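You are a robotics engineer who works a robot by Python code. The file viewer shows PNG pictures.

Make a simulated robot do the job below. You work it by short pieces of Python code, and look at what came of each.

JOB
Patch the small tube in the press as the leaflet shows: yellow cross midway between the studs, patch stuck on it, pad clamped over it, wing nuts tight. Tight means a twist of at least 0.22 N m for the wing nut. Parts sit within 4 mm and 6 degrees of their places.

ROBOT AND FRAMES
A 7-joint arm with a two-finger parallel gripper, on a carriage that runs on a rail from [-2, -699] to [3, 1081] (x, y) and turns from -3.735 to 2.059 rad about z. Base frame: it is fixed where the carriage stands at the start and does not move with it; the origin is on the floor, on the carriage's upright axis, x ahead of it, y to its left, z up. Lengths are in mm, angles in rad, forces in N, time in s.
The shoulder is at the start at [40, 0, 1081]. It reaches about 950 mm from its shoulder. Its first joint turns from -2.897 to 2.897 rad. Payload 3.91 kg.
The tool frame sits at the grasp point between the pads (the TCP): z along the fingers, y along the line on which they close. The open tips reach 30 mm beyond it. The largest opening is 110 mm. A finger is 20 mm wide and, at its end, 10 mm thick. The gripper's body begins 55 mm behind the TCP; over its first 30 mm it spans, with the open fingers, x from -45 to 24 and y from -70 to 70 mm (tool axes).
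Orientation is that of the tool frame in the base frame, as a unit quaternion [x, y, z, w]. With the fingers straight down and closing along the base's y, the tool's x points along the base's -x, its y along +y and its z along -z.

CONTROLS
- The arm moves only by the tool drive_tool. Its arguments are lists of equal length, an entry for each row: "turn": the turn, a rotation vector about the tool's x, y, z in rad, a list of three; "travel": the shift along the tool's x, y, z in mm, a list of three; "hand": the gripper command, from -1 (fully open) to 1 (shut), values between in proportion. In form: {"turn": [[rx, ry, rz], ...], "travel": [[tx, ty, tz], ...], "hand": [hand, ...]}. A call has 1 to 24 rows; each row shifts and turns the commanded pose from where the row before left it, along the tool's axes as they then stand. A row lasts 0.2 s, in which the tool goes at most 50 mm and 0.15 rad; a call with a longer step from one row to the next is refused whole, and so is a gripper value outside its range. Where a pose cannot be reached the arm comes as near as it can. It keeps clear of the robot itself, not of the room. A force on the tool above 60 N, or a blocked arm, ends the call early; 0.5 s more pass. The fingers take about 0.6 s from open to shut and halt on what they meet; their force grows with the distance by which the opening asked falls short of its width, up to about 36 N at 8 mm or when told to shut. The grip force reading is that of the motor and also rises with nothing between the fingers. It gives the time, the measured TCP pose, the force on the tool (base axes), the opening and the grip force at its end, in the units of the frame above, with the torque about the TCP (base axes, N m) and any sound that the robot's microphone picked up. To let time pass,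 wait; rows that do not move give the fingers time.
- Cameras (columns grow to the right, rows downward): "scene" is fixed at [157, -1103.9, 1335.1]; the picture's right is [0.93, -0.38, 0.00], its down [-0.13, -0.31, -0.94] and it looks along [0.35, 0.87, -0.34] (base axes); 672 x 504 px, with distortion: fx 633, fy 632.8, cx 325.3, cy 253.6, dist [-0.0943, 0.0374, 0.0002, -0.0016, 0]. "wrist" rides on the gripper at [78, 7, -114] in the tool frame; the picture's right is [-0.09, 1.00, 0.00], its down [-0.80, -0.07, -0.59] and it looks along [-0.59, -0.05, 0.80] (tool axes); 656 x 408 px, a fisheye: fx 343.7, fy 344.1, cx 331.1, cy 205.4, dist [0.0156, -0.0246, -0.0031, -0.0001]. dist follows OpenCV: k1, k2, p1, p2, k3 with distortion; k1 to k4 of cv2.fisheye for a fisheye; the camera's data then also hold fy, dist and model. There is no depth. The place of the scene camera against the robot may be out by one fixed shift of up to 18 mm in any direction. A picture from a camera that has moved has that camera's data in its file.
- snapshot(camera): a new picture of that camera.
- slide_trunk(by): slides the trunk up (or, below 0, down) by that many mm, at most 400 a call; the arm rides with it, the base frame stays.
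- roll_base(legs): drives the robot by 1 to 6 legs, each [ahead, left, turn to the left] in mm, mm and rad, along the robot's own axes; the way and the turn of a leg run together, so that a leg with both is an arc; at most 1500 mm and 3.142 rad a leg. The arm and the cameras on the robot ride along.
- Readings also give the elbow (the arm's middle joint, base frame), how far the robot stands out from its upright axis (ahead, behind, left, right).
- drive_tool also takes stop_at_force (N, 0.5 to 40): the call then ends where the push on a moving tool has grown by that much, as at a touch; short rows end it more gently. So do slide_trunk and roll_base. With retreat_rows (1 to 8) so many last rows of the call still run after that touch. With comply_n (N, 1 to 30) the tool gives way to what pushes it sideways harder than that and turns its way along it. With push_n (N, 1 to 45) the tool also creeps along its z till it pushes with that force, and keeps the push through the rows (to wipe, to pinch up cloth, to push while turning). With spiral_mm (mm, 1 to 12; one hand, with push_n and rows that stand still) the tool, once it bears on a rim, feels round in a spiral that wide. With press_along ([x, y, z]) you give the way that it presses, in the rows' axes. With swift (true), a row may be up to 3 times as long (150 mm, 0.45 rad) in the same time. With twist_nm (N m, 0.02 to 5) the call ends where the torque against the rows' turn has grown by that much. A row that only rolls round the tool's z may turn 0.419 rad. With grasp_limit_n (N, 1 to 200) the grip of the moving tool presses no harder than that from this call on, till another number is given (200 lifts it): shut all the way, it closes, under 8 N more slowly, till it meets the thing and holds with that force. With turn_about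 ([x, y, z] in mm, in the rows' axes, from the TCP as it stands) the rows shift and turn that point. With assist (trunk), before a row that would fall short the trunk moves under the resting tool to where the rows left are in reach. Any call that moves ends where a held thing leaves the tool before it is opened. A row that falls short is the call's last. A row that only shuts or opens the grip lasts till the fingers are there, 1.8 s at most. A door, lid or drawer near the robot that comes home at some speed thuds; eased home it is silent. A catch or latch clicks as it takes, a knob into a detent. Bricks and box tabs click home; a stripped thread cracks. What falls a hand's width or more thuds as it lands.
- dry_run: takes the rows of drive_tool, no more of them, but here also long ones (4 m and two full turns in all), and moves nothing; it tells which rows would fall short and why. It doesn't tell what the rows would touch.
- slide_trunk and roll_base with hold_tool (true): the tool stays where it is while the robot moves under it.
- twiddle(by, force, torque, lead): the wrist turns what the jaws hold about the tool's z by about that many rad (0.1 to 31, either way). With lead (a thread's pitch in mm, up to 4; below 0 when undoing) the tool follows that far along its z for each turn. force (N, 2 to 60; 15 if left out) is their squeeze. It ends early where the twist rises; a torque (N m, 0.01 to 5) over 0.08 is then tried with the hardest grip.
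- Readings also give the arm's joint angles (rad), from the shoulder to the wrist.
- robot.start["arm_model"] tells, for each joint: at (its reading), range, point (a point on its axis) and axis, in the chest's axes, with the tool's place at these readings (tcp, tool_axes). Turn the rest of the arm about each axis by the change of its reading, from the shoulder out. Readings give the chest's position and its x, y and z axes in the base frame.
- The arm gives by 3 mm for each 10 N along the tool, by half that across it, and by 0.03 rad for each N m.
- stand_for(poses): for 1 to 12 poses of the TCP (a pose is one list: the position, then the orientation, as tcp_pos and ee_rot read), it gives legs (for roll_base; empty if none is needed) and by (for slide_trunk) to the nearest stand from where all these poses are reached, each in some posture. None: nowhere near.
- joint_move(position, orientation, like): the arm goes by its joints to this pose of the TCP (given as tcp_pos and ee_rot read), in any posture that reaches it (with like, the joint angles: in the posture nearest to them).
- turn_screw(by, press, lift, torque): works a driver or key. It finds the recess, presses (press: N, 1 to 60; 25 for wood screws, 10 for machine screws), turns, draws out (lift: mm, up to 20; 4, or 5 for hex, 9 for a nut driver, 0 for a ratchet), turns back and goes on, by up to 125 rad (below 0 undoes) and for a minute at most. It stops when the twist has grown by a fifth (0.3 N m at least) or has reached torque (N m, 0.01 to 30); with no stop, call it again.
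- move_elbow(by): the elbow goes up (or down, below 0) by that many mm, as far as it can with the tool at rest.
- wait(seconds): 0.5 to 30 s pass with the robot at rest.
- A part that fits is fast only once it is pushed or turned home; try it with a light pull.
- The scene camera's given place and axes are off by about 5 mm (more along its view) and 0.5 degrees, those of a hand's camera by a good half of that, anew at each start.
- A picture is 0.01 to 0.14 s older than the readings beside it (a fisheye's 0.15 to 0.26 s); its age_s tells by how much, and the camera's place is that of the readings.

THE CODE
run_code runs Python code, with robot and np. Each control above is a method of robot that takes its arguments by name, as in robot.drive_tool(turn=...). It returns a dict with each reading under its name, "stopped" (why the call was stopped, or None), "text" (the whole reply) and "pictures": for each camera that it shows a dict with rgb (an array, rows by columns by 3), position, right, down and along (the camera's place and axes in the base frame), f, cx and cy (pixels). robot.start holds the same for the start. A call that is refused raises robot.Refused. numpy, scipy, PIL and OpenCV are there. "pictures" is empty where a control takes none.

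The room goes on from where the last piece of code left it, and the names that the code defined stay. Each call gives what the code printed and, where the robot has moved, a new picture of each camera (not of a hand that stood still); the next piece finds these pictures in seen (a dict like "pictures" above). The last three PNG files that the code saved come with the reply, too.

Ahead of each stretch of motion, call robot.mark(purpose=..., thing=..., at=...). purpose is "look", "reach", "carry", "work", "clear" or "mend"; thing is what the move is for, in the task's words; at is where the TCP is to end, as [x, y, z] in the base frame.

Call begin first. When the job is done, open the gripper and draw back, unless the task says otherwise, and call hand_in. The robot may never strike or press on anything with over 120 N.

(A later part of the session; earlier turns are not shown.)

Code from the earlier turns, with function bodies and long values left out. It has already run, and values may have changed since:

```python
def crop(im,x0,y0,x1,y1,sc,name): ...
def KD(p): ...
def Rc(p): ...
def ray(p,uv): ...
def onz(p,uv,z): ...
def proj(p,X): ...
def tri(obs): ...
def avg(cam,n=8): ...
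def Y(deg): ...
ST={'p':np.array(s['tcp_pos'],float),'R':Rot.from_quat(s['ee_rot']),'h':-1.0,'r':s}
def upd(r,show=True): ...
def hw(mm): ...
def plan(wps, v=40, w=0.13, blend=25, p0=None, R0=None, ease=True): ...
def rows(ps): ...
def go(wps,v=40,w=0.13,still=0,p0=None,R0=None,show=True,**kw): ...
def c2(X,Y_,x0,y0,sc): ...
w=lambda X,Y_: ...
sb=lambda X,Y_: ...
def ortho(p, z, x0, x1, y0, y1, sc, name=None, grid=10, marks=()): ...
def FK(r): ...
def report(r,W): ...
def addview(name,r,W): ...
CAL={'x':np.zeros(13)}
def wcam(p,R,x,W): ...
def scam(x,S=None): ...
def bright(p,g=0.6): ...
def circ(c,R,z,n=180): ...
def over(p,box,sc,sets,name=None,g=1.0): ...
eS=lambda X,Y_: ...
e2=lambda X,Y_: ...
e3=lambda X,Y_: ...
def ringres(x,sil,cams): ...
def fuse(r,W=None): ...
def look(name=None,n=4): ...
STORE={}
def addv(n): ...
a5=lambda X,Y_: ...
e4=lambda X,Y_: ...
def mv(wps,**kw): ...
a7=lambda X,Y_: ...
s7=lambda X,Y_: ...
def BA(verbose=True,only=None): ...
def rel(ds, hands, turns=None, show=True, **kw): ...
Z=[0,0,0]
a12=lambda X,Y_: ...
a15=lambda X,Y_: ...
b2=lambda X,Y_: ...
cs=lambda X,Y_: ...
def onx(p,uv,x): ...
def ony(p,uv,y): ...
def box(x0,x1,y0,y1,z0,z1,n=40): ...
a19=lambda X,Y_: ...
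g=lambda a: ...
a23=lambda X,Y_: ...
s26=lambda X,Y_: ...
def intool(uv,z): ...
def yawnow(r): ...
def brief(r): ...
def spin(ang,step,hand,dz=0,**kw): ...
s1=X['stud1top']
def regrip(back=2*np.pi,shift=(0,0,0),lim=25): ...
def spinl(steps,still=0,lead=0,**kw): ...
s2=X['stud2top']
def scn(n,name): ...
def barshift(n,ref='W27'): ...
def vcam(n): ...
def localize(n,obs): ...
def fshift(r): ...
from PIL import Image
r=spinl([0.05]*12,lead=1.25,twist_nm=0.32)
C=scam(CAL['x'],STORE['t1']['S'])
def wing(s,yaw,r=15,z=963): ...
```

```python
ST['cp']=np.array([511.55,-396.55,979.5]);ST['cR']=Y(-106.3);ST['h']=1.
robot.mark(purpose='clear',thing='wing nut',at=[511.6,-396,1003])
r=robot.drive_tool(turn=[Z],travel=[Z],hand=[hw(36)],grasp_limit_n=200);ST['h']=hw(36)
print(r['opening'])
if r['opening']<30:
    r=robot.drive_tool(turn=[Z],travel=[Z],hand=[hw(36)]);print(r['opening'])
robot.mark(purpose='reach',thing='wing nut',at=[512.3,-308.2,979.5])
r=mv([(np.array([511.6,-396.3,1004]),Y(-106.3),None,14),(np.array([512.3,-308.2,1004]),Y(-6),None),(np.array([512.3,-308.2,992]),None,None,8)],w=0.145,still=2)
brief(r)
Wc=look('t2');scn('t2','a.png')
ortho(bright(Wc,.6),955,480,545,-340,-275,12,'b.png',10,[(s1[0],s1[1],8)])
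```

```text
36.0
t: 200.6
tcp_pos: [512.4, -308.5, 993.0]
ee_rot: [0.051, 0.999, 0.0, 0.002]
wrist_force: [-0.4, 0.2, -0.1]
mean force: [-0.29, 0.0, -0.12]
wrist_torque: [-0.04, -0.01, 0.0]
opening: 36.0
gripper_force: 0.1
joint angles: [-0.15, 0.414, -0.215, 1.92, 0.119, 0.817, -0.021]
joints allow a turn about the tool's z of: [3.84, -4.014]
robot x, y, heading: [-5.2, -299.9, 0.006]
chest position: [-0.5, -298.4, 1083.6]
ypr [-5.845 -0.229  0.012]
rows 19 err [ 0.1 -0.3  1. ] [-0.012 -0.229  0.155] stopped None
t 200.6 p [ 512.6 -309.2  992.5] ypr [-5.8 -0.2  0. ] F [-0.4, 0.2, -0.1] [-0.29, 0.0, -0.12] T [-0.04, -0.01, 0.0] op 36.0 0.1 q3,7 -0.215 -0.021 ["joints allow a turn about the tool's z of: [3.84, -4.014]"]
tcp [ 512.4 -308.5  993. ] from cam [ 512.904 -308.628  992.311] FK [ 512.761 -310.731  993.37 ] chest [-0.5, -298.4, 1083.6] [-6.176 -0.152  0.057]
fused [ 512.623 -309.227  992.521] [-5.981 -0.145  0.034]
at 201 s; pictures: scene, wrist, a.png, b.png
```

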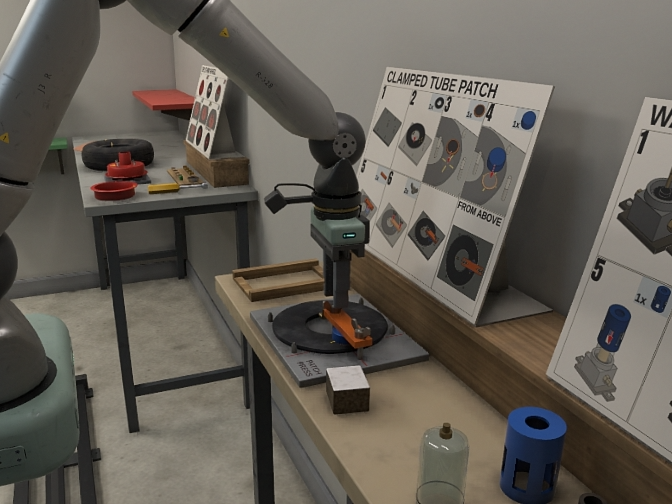

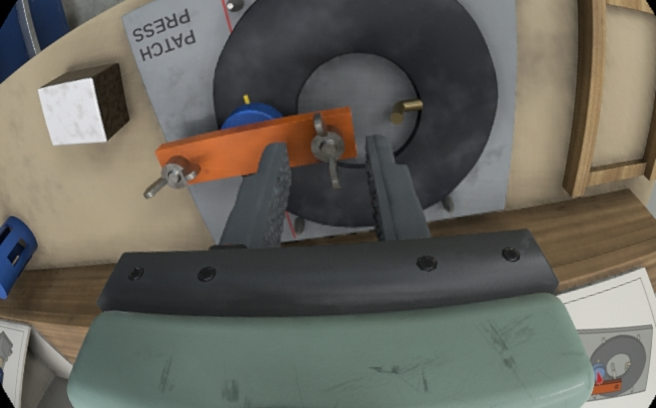

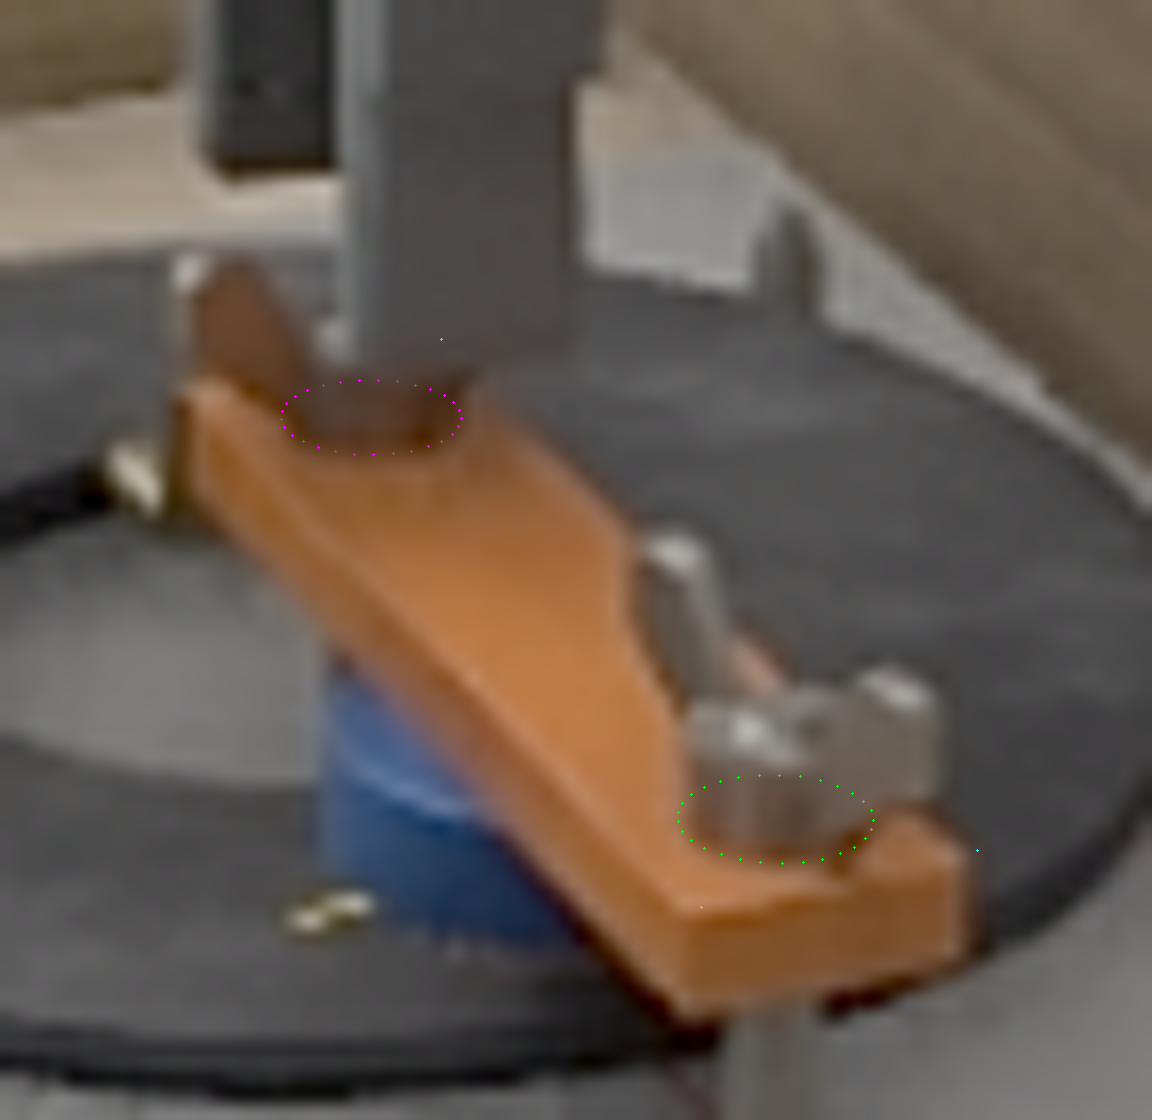

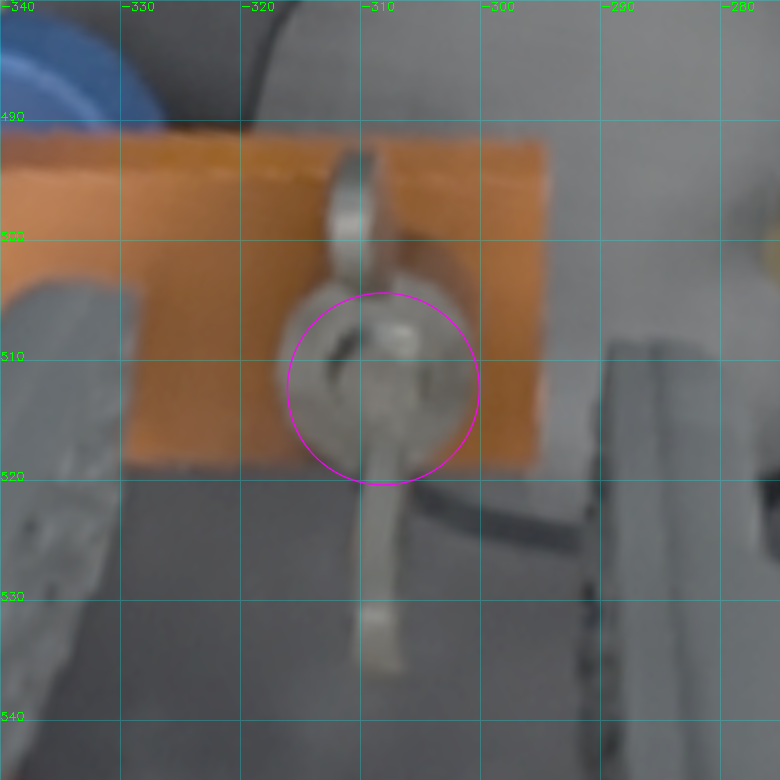

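```python
r=rel([[-.3,.4,-6],[0,0,-4.5],[0,0,-2.7],[0,0,0],[0,0,0],[0,0,0],[0,0,0]],[hw(30),hw(26),hw(26),hw(26),1,1,1],show=False,grasp_limit_n=200)
brief(r)
```

```text
t 202.4 p [ 511.8 -308.1  979.1] ypr [-6.  -0.1 -0.1] F [0.3, -2.3, -0.3] [-0.31, -0.69, -0.02] T [-0.1, 0.04, -0.05] op 15.6 36.3 q3,7 -0.209 -0.024 ["joints allow a turn about the tool's z of: [3.84, -4.014]"]
at 202 s; pictures: scene, wrist
```

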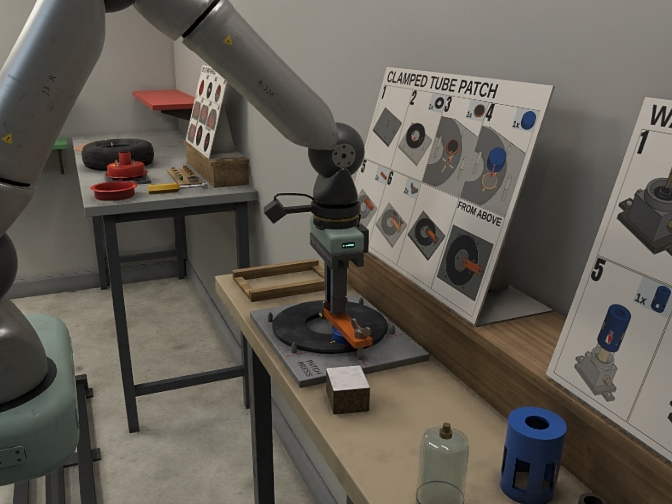

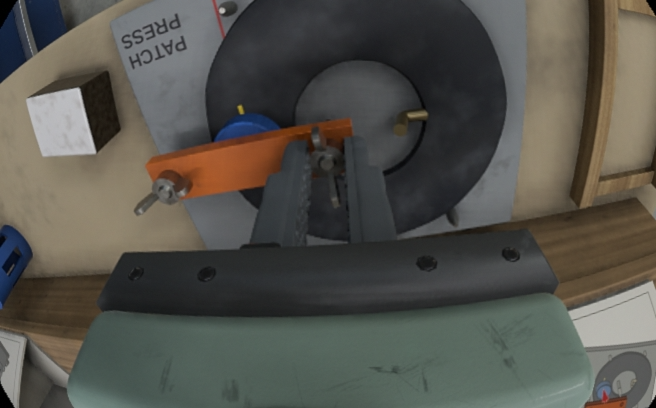

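```python
robot.mark(purpose='work',thing='wing nut',at=[512,-308.2,978.8])
r=spinl([0.1]*24,lead=1.25,twist_nm=0.32)
print(r['stopped'])
look('t3');scn('t3','a.png')
crop(bright(STORE['t3']['W'],.6)['rgb'],260,90,400,230,7,'b.png')
```

```text
t 204.3 p [ 511.8 -308.4  978.8] ypr [-32.   -0.3  -0.2] F [0.2, -1.9, 0.2]  T [-0.02, 0.02, -0.05] op 14.9 36.5 q3,7 -0.311 0.384 ["joints allow a turn about the tool's z of: [3.316, -4.363]", 'stopped in row 6: the torque grew by the amount asked; the commanded pose is now the measured one']
stopped in row 6: the torque grew by the amount asked; the commanded pose is now the measured one
tcp [ 511.6 -307.9  979.6] from cam [ 511.95  -307.638  978.808] FK [ 511.919 -309.924  979.147] chest [-0.5, -298.5, 1083.6] [-32.191  -0.266  -0.171]
fused [ 511.815 -308.373  978.841] [-32.042  -0.261  -0.149]
at 204 s; pictures: scene, wrist, a.png, b.png
```

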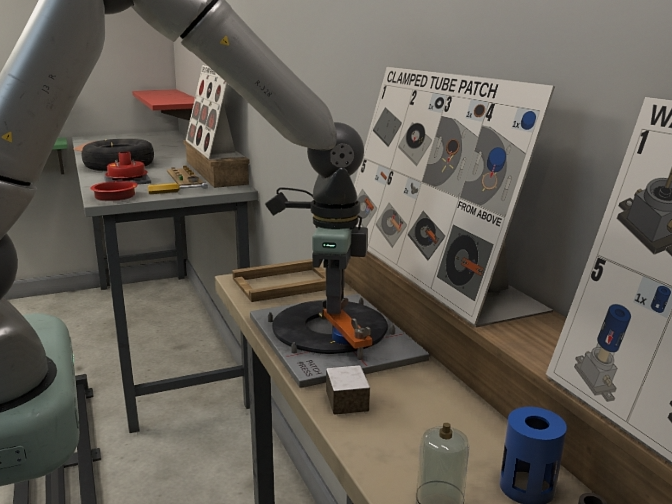

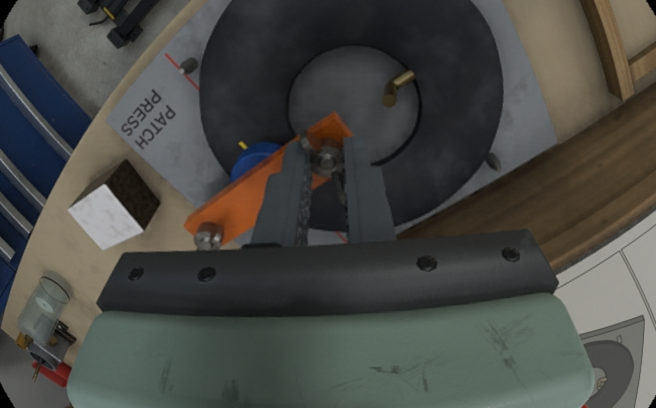

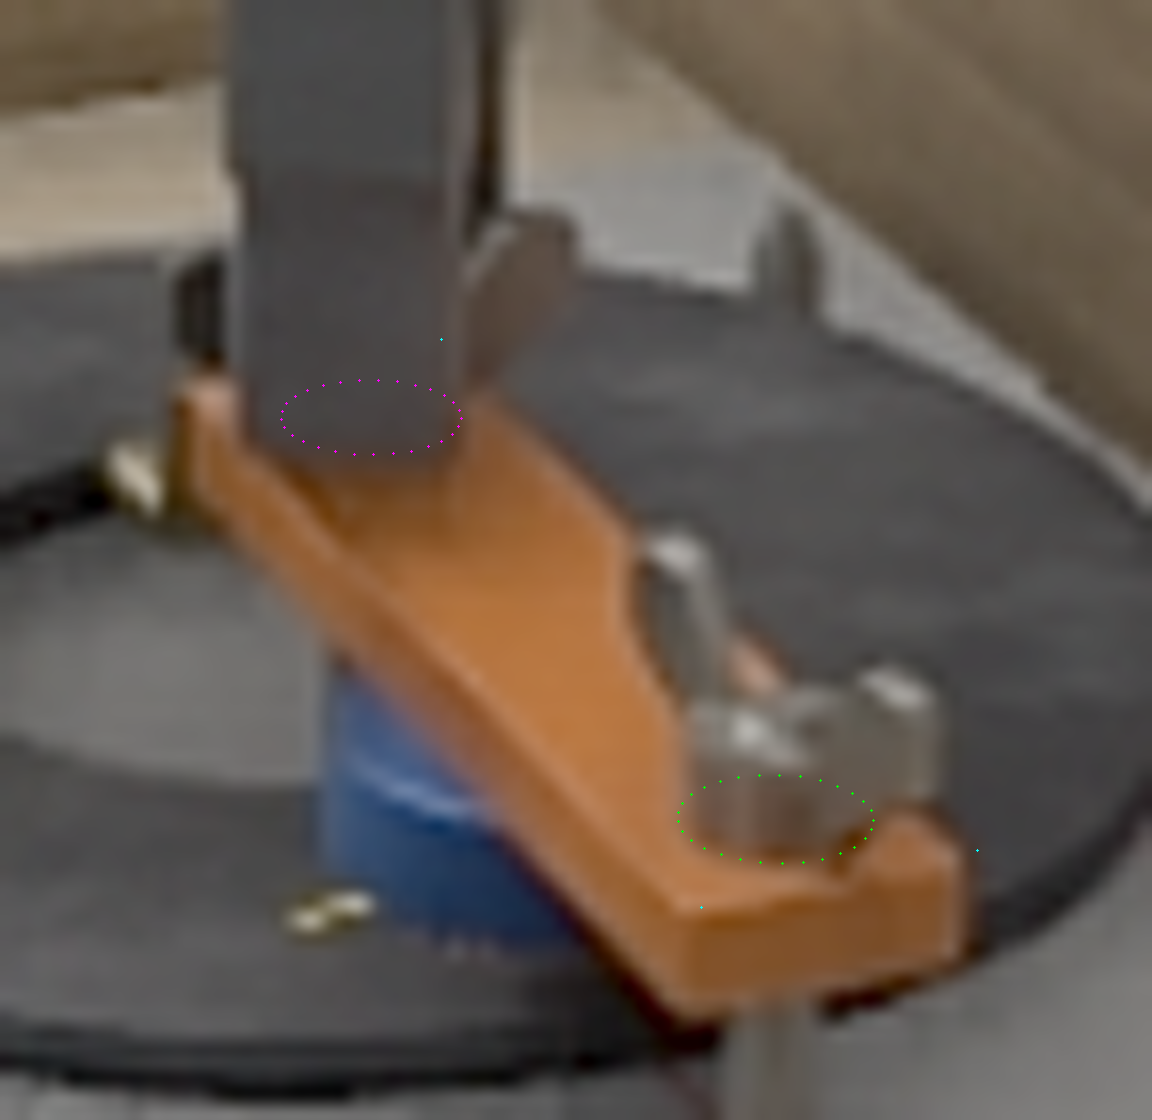

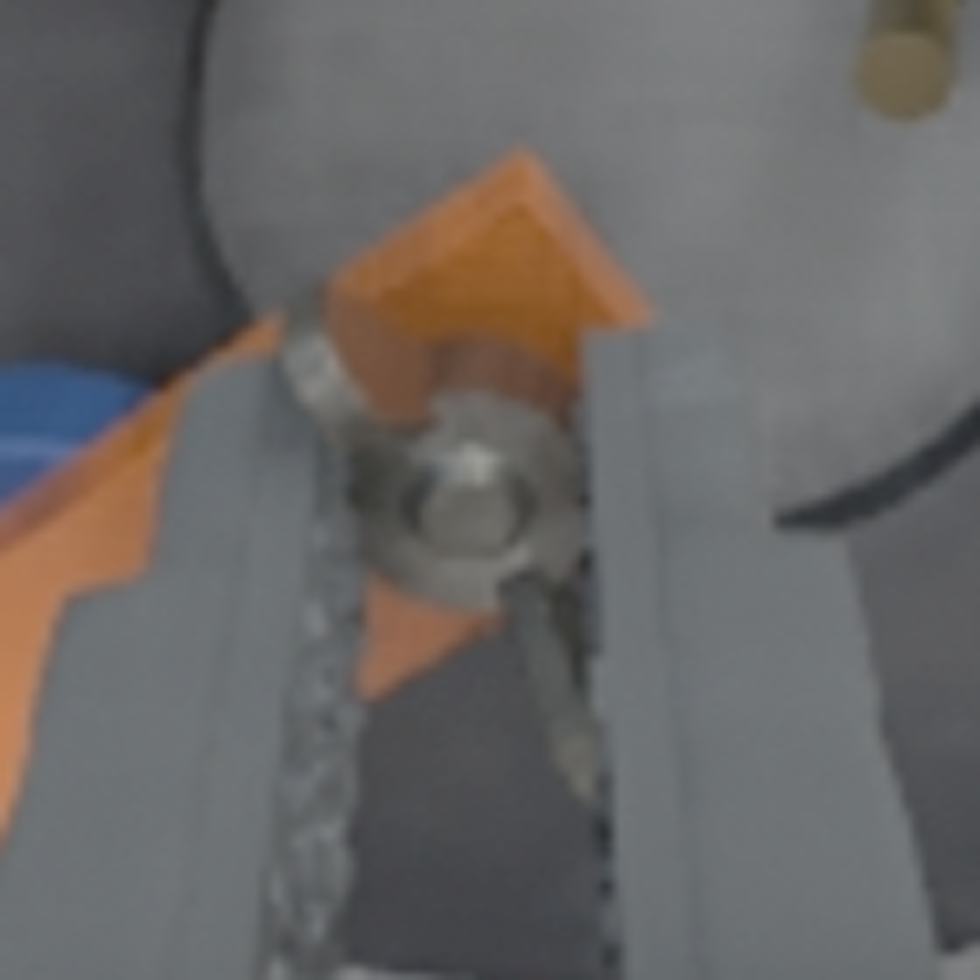

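```python
r=spinl([0.04]*20,lead=1.25,twist_nm=0.36)
print(r['stopped'])
look('t4');scn('t4','a.png')
crop(bright(STORE['t4']['W'],.6)['rgb'],260,90,400,230,7,'b.png')
```

```text
t 205.2 p [ 512.3 -308.   979. ] ypr [-34.6  -0.4  -0.1] F [0.7, -0.5, 0.8]  T [0.02, 0.02, 0.03] op 15.0 35.6 q3,7 -0.319 0.422 ["joints allow a turn about the tool's z of: [3.316, -4.538]", 'stopped in row 3: the torque grew by the amount asked; the commanded pose is now the measured one']
stopped in row 3: the torque grew by the amount asked; the commanded pose is now the measured one
tcp [ 511.5 -307.9  979.6] from cam [ 513.317 -307.284  979.057] FK [ 512.183 -309.277  979.561] chest [-0.5, -298.4, 1083.6] [-34.664  -0.303  -0.032]
fused [ 512.319 -308.009  979.045] [-34.555  -0.34   -0.069]
at 205 s; pictures: scene, wrist, a.png, b.png
```

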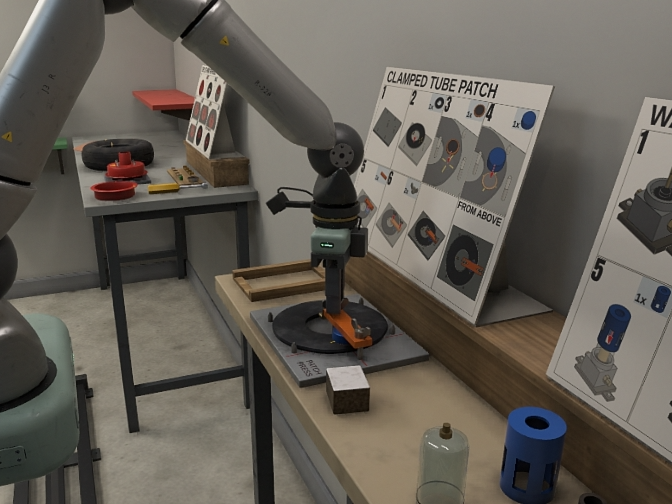

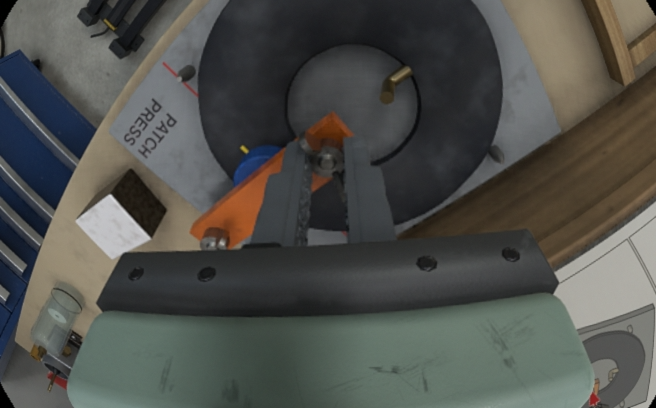

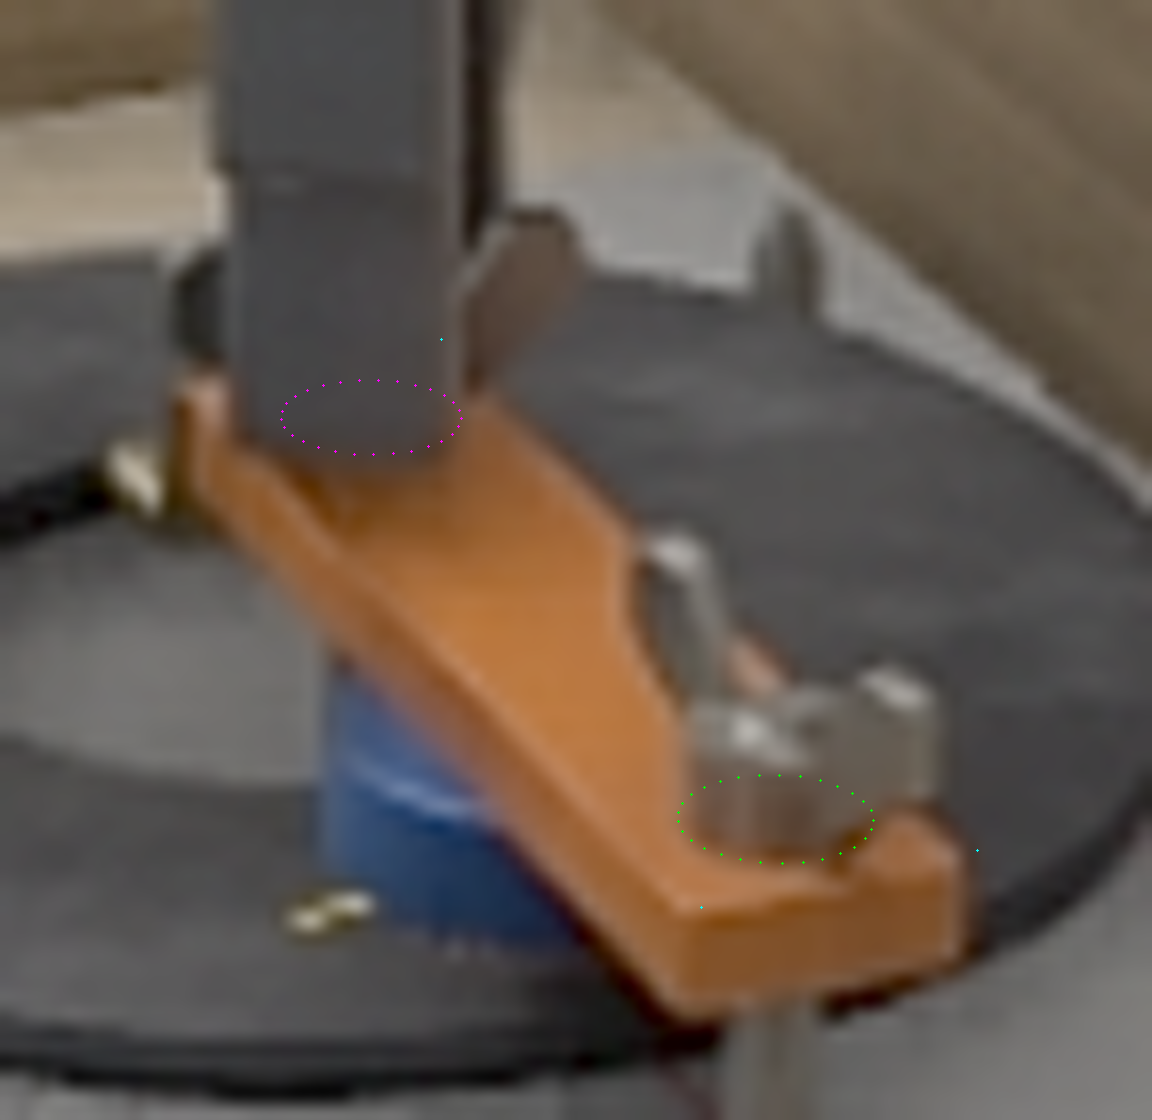

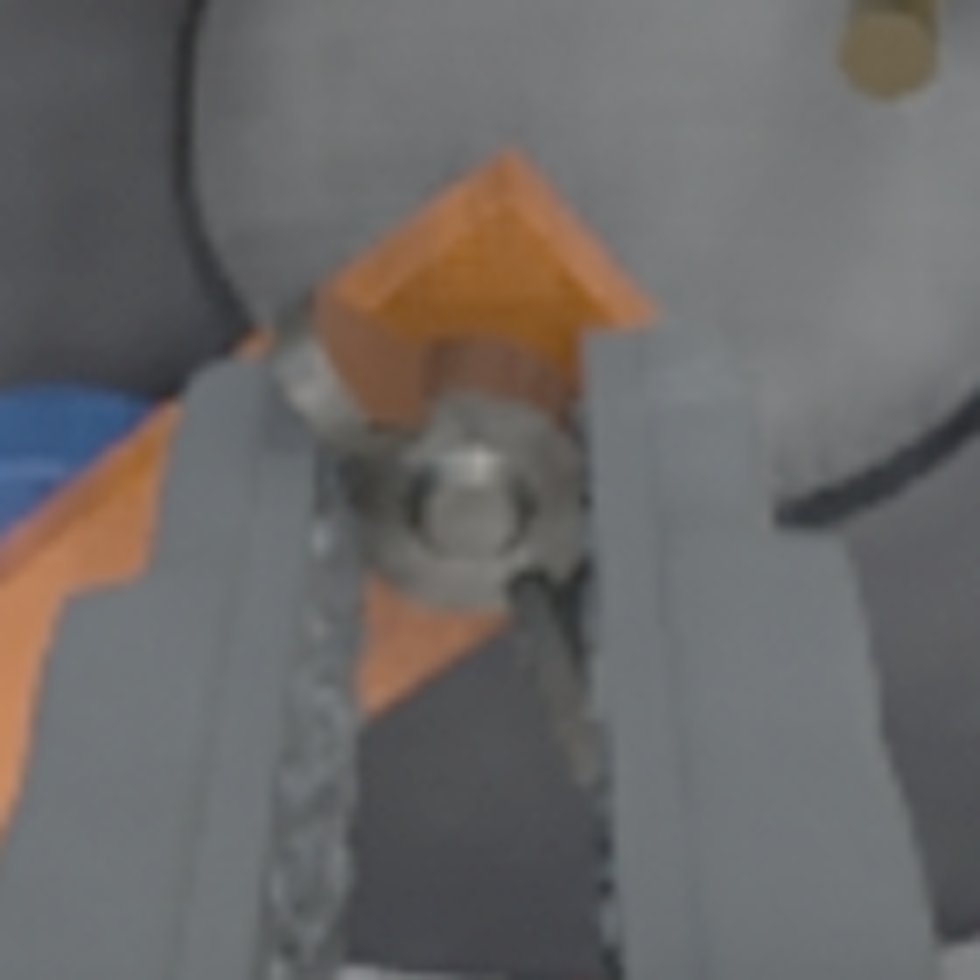

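```python
ST['cp']=np.array([512.1,-308.1,979.0]);ST['cR']=Y(-34.6);ST['h']=1.
robot.mark(purpose='clear',thing='wing nut',at=[485,-308,1105])
r=robot.drive_tool(turn=[Z],travel=[Z],hand=[hw(40)]);ST['h']=hw(40)
print(r['opening'])
if r['opening']<30:
    r=robot.drive_tool(turn=[Z],travel=[Z],hand=[hw(40)]);print(r['opening'])
r=mv([(np.array([512.1,-308.1,1015]),None,hw(55),18),(np.array([485,-308,1105]),None,-1.)],still=2)
brief(r)
Wc=look('t5');scn('t5','a.png')
m=(np.array(s1[:2])+np.array(s2[:2]))/2
ortho(bright(Wc,.6),919,450,580,-420,-280,7,'b.png',10,[(m[0],m[1],4),(m[0],m[1],25)])
crop(STORE['t5']['S']['rgb'],230,60,570,430,3,'c.png')
```

```text
40.0
t: 207.5
tcp_pos: [482.8, -306.2, 1106.9]
ee_rot: [0.298, 0.955, -0.001, 0.001]
wrist_force: [0.7, 0.3, -0.6]
mean force: [-0.26, 0.04, 0.13]
wrist_torque: [-0.01, 0.01, -0.01]
opening: 109.8
gripper_force: 0.0
joint angles: [-0.29, 0.204, -0.354, 1.874, 0.079, 1.075, 0.51]
joints allow a turn about the tool's z of: [2.618, -3.665]
robot x, y, heading: [-5.2, -299.9, 0.006]
chest position: [-0.4, -298.4, 1083.6]
ypr [-34.66   -0.143  -0.075]
rows 8 err [-2.2  1.8  1.9] [-0.143 -0.075 -0.06 ] stopped None
t 207.5 p [ 483.9 -306.7 1105.8] ypr [-34.7  -0.1  -0.1] F [0.7, 0.3, -0.6] [-0.26, 0.04, 0.13] T [-0.01, 0.01, -0.01] op 109.8 0.0 q3,7 -0.354 0.51 ["joints allow a turn about the tool's z of: [2.618, -3.665]"]
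tcp [ 482.8 -306.2 1106.9] from cam [ 484.255 -306.448 1105.505] FK [ 484.484 -307.974 1106.171] chest [-0.4, -298.4, 1083.6] [-34.649  -0.133   0.033]
fused [ 483.854 -306.713 1105.836] [-34.613  -0.097  -0.026]
at 208 s; pictures: scene, wrist, a.png, b.png, c.png
```

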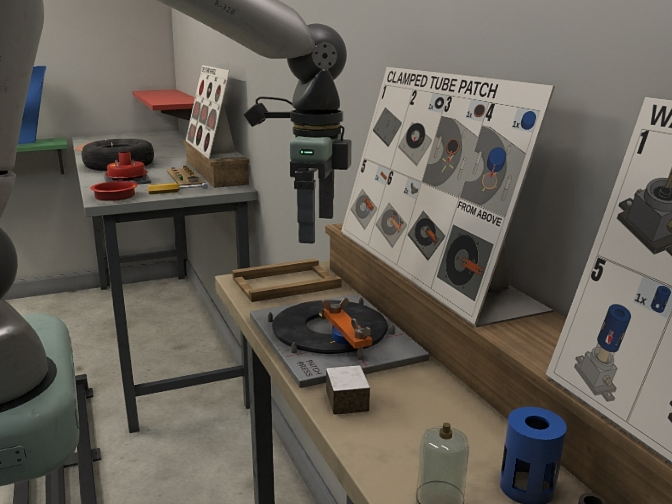

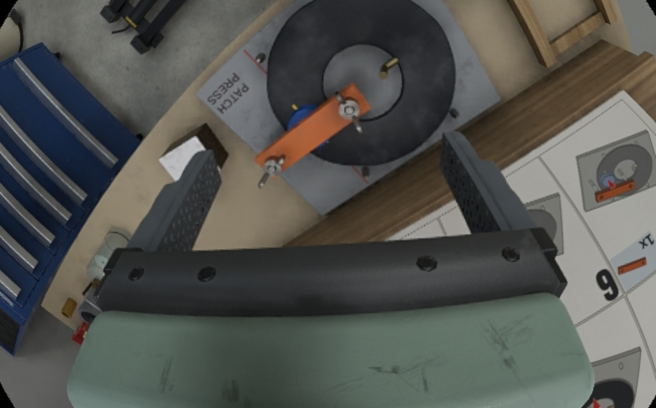

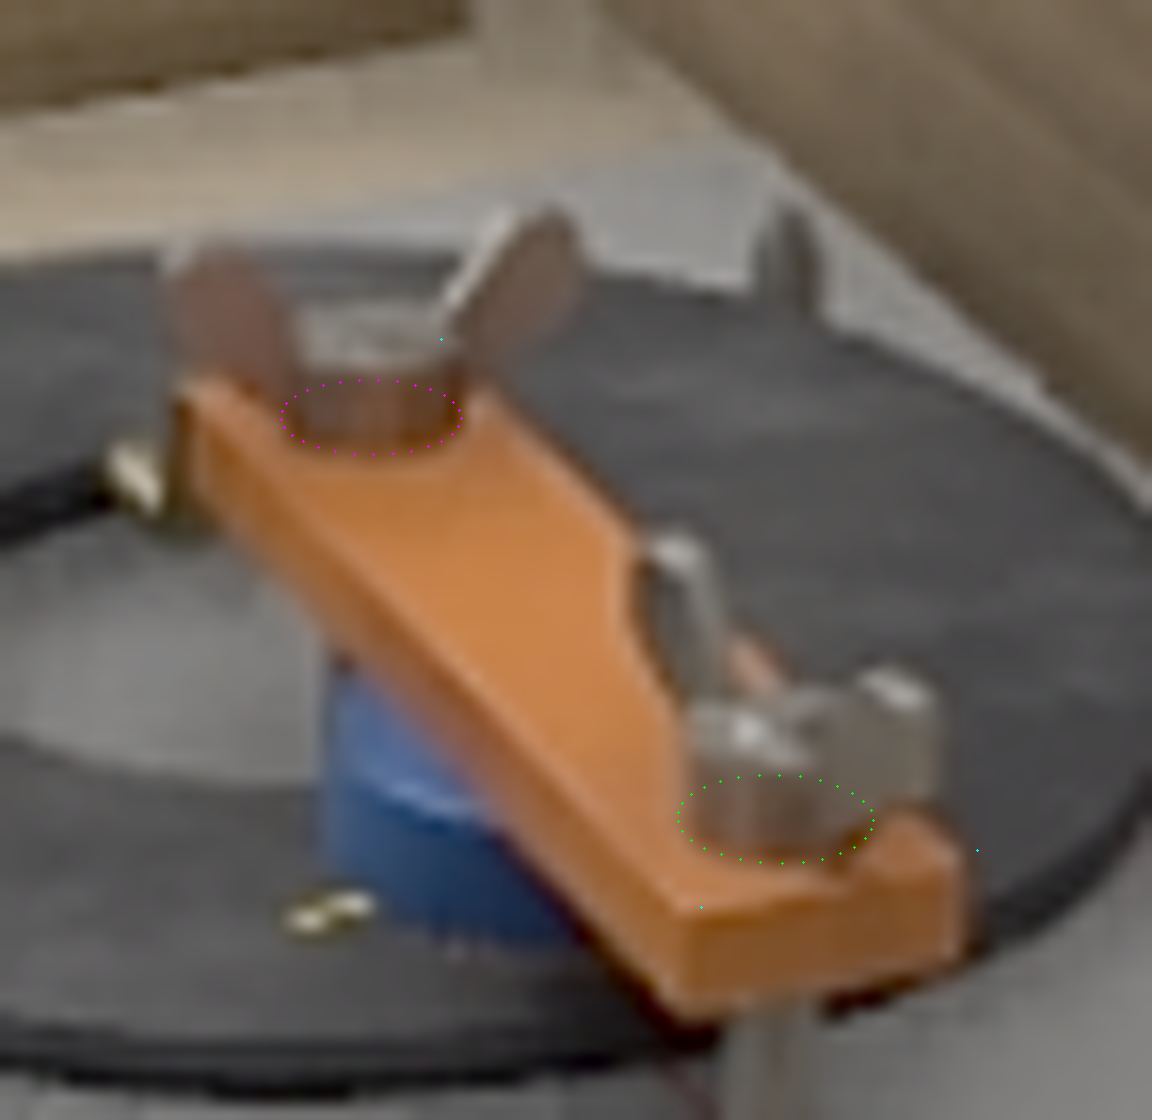

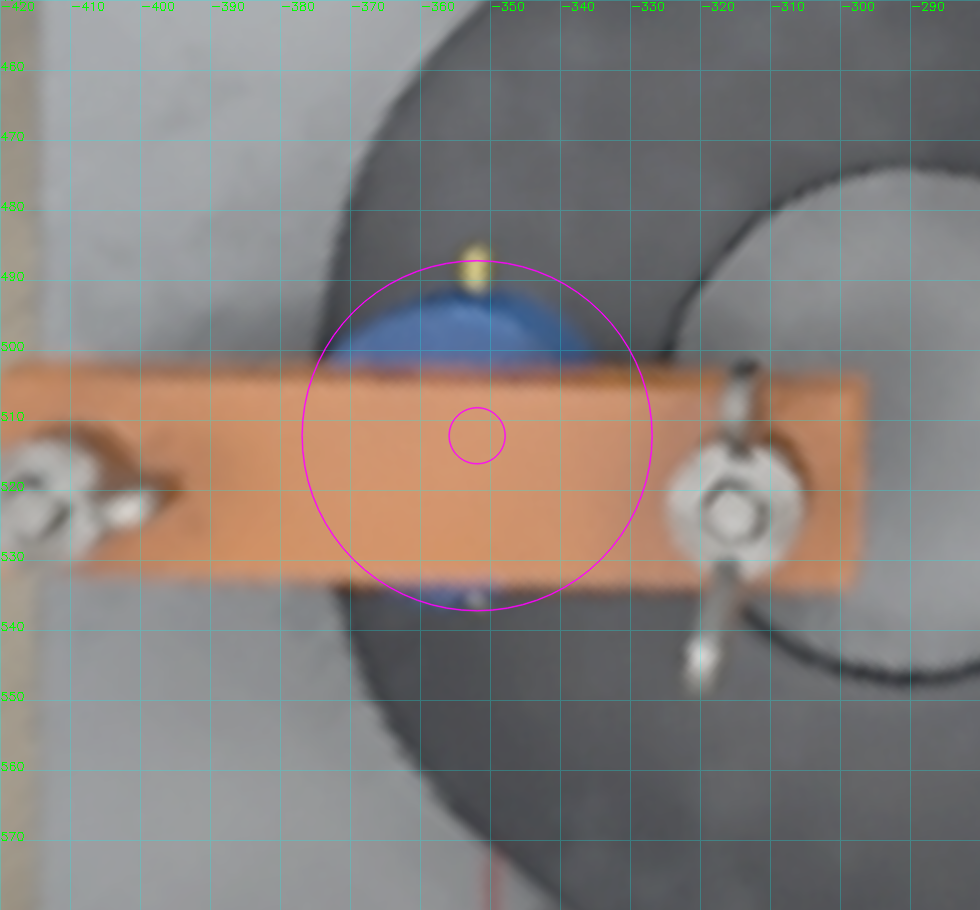

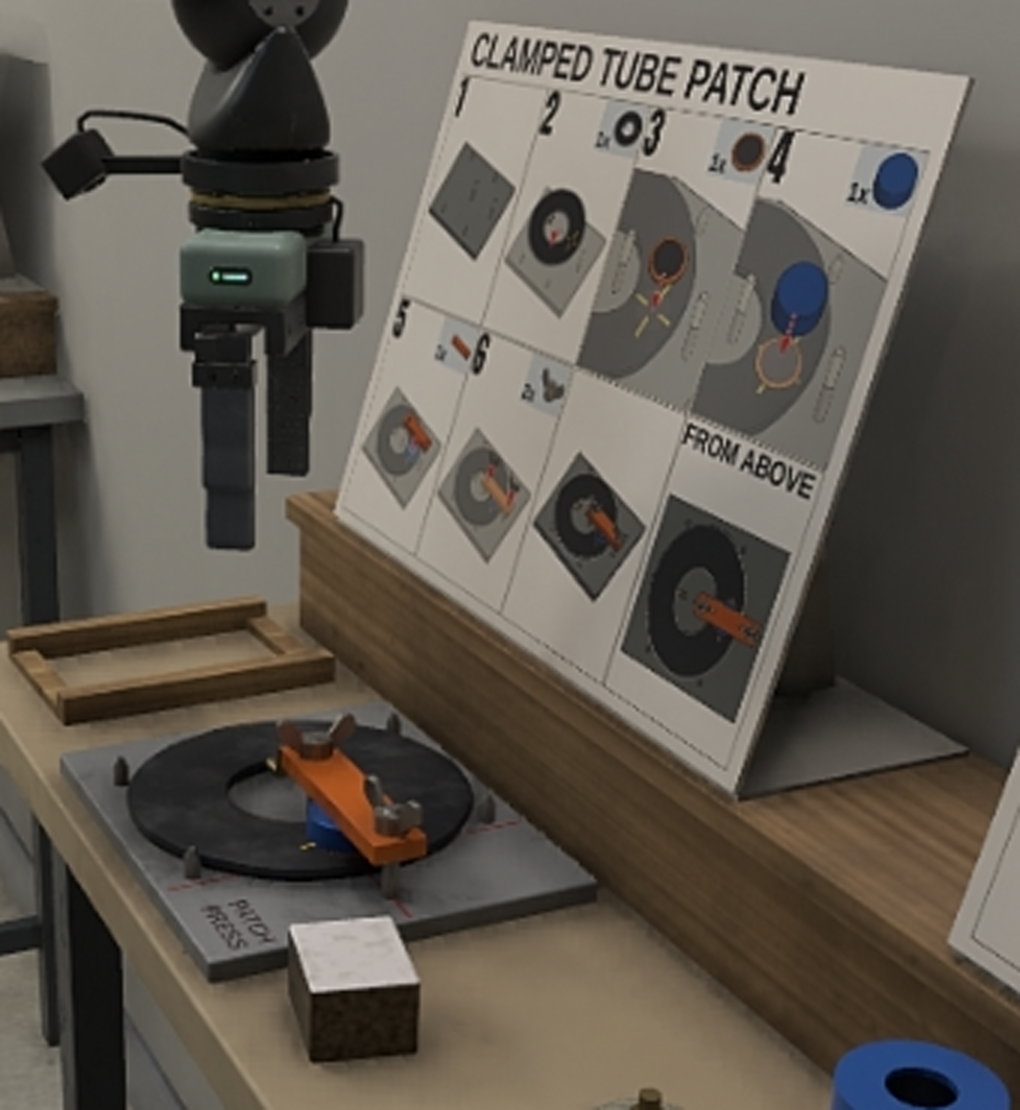

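```python
W0=wcam(STORE['t0']['p'],STORE['t0']['R'],CAL['x'],STORE['t0']['W'])
ortho(bright(W0,.6),919,470,555,-395,-310,10,'a.png',10,[(m[0],m[1],4),(m[0],m[1],26)])
a=robot.start['pictures']['scene']['rgb'];b=STORE['t5']['S']['rgb']
Image.fromarray(np.hstack([a,b]).astype(np.uint8)).save('b.png')
```

```text
at 208 s; pictures: a.png, b.png
```

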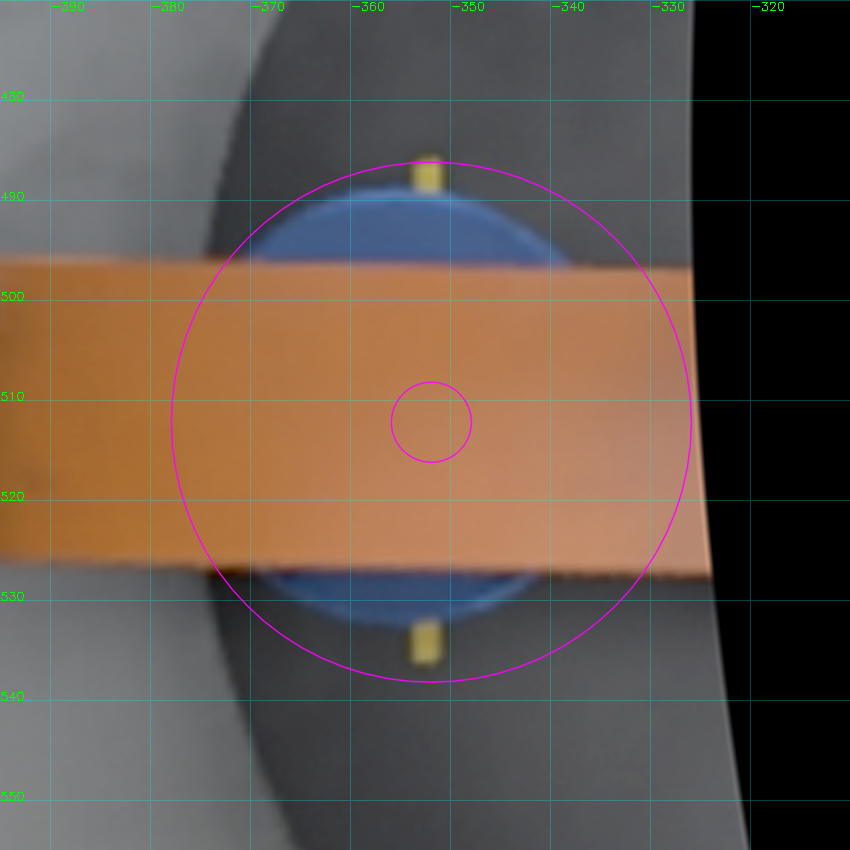

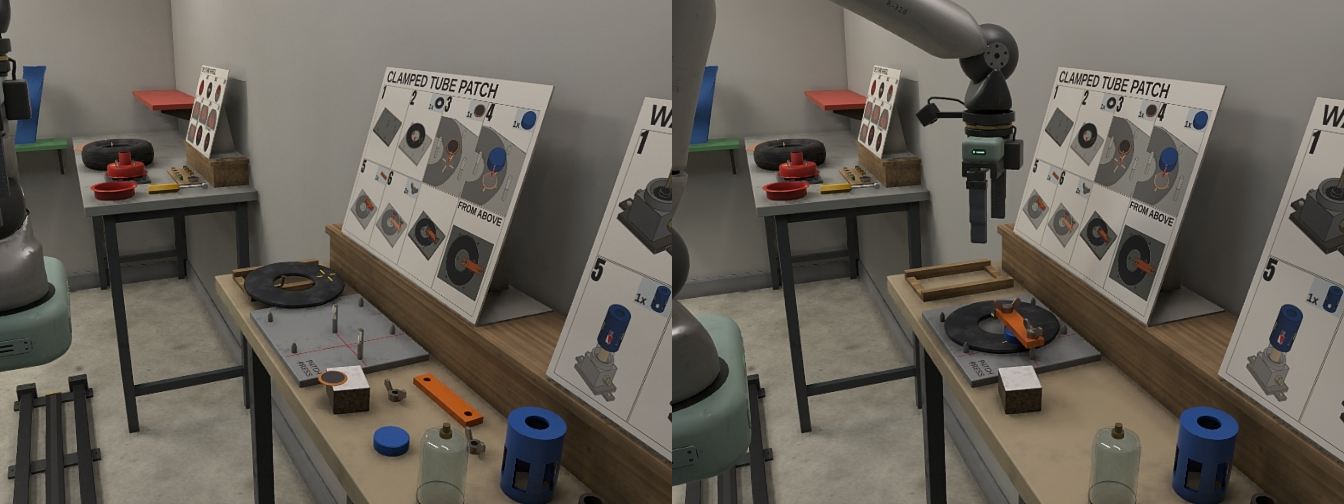

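Request:
hand_in()

```text
Handed in.
```

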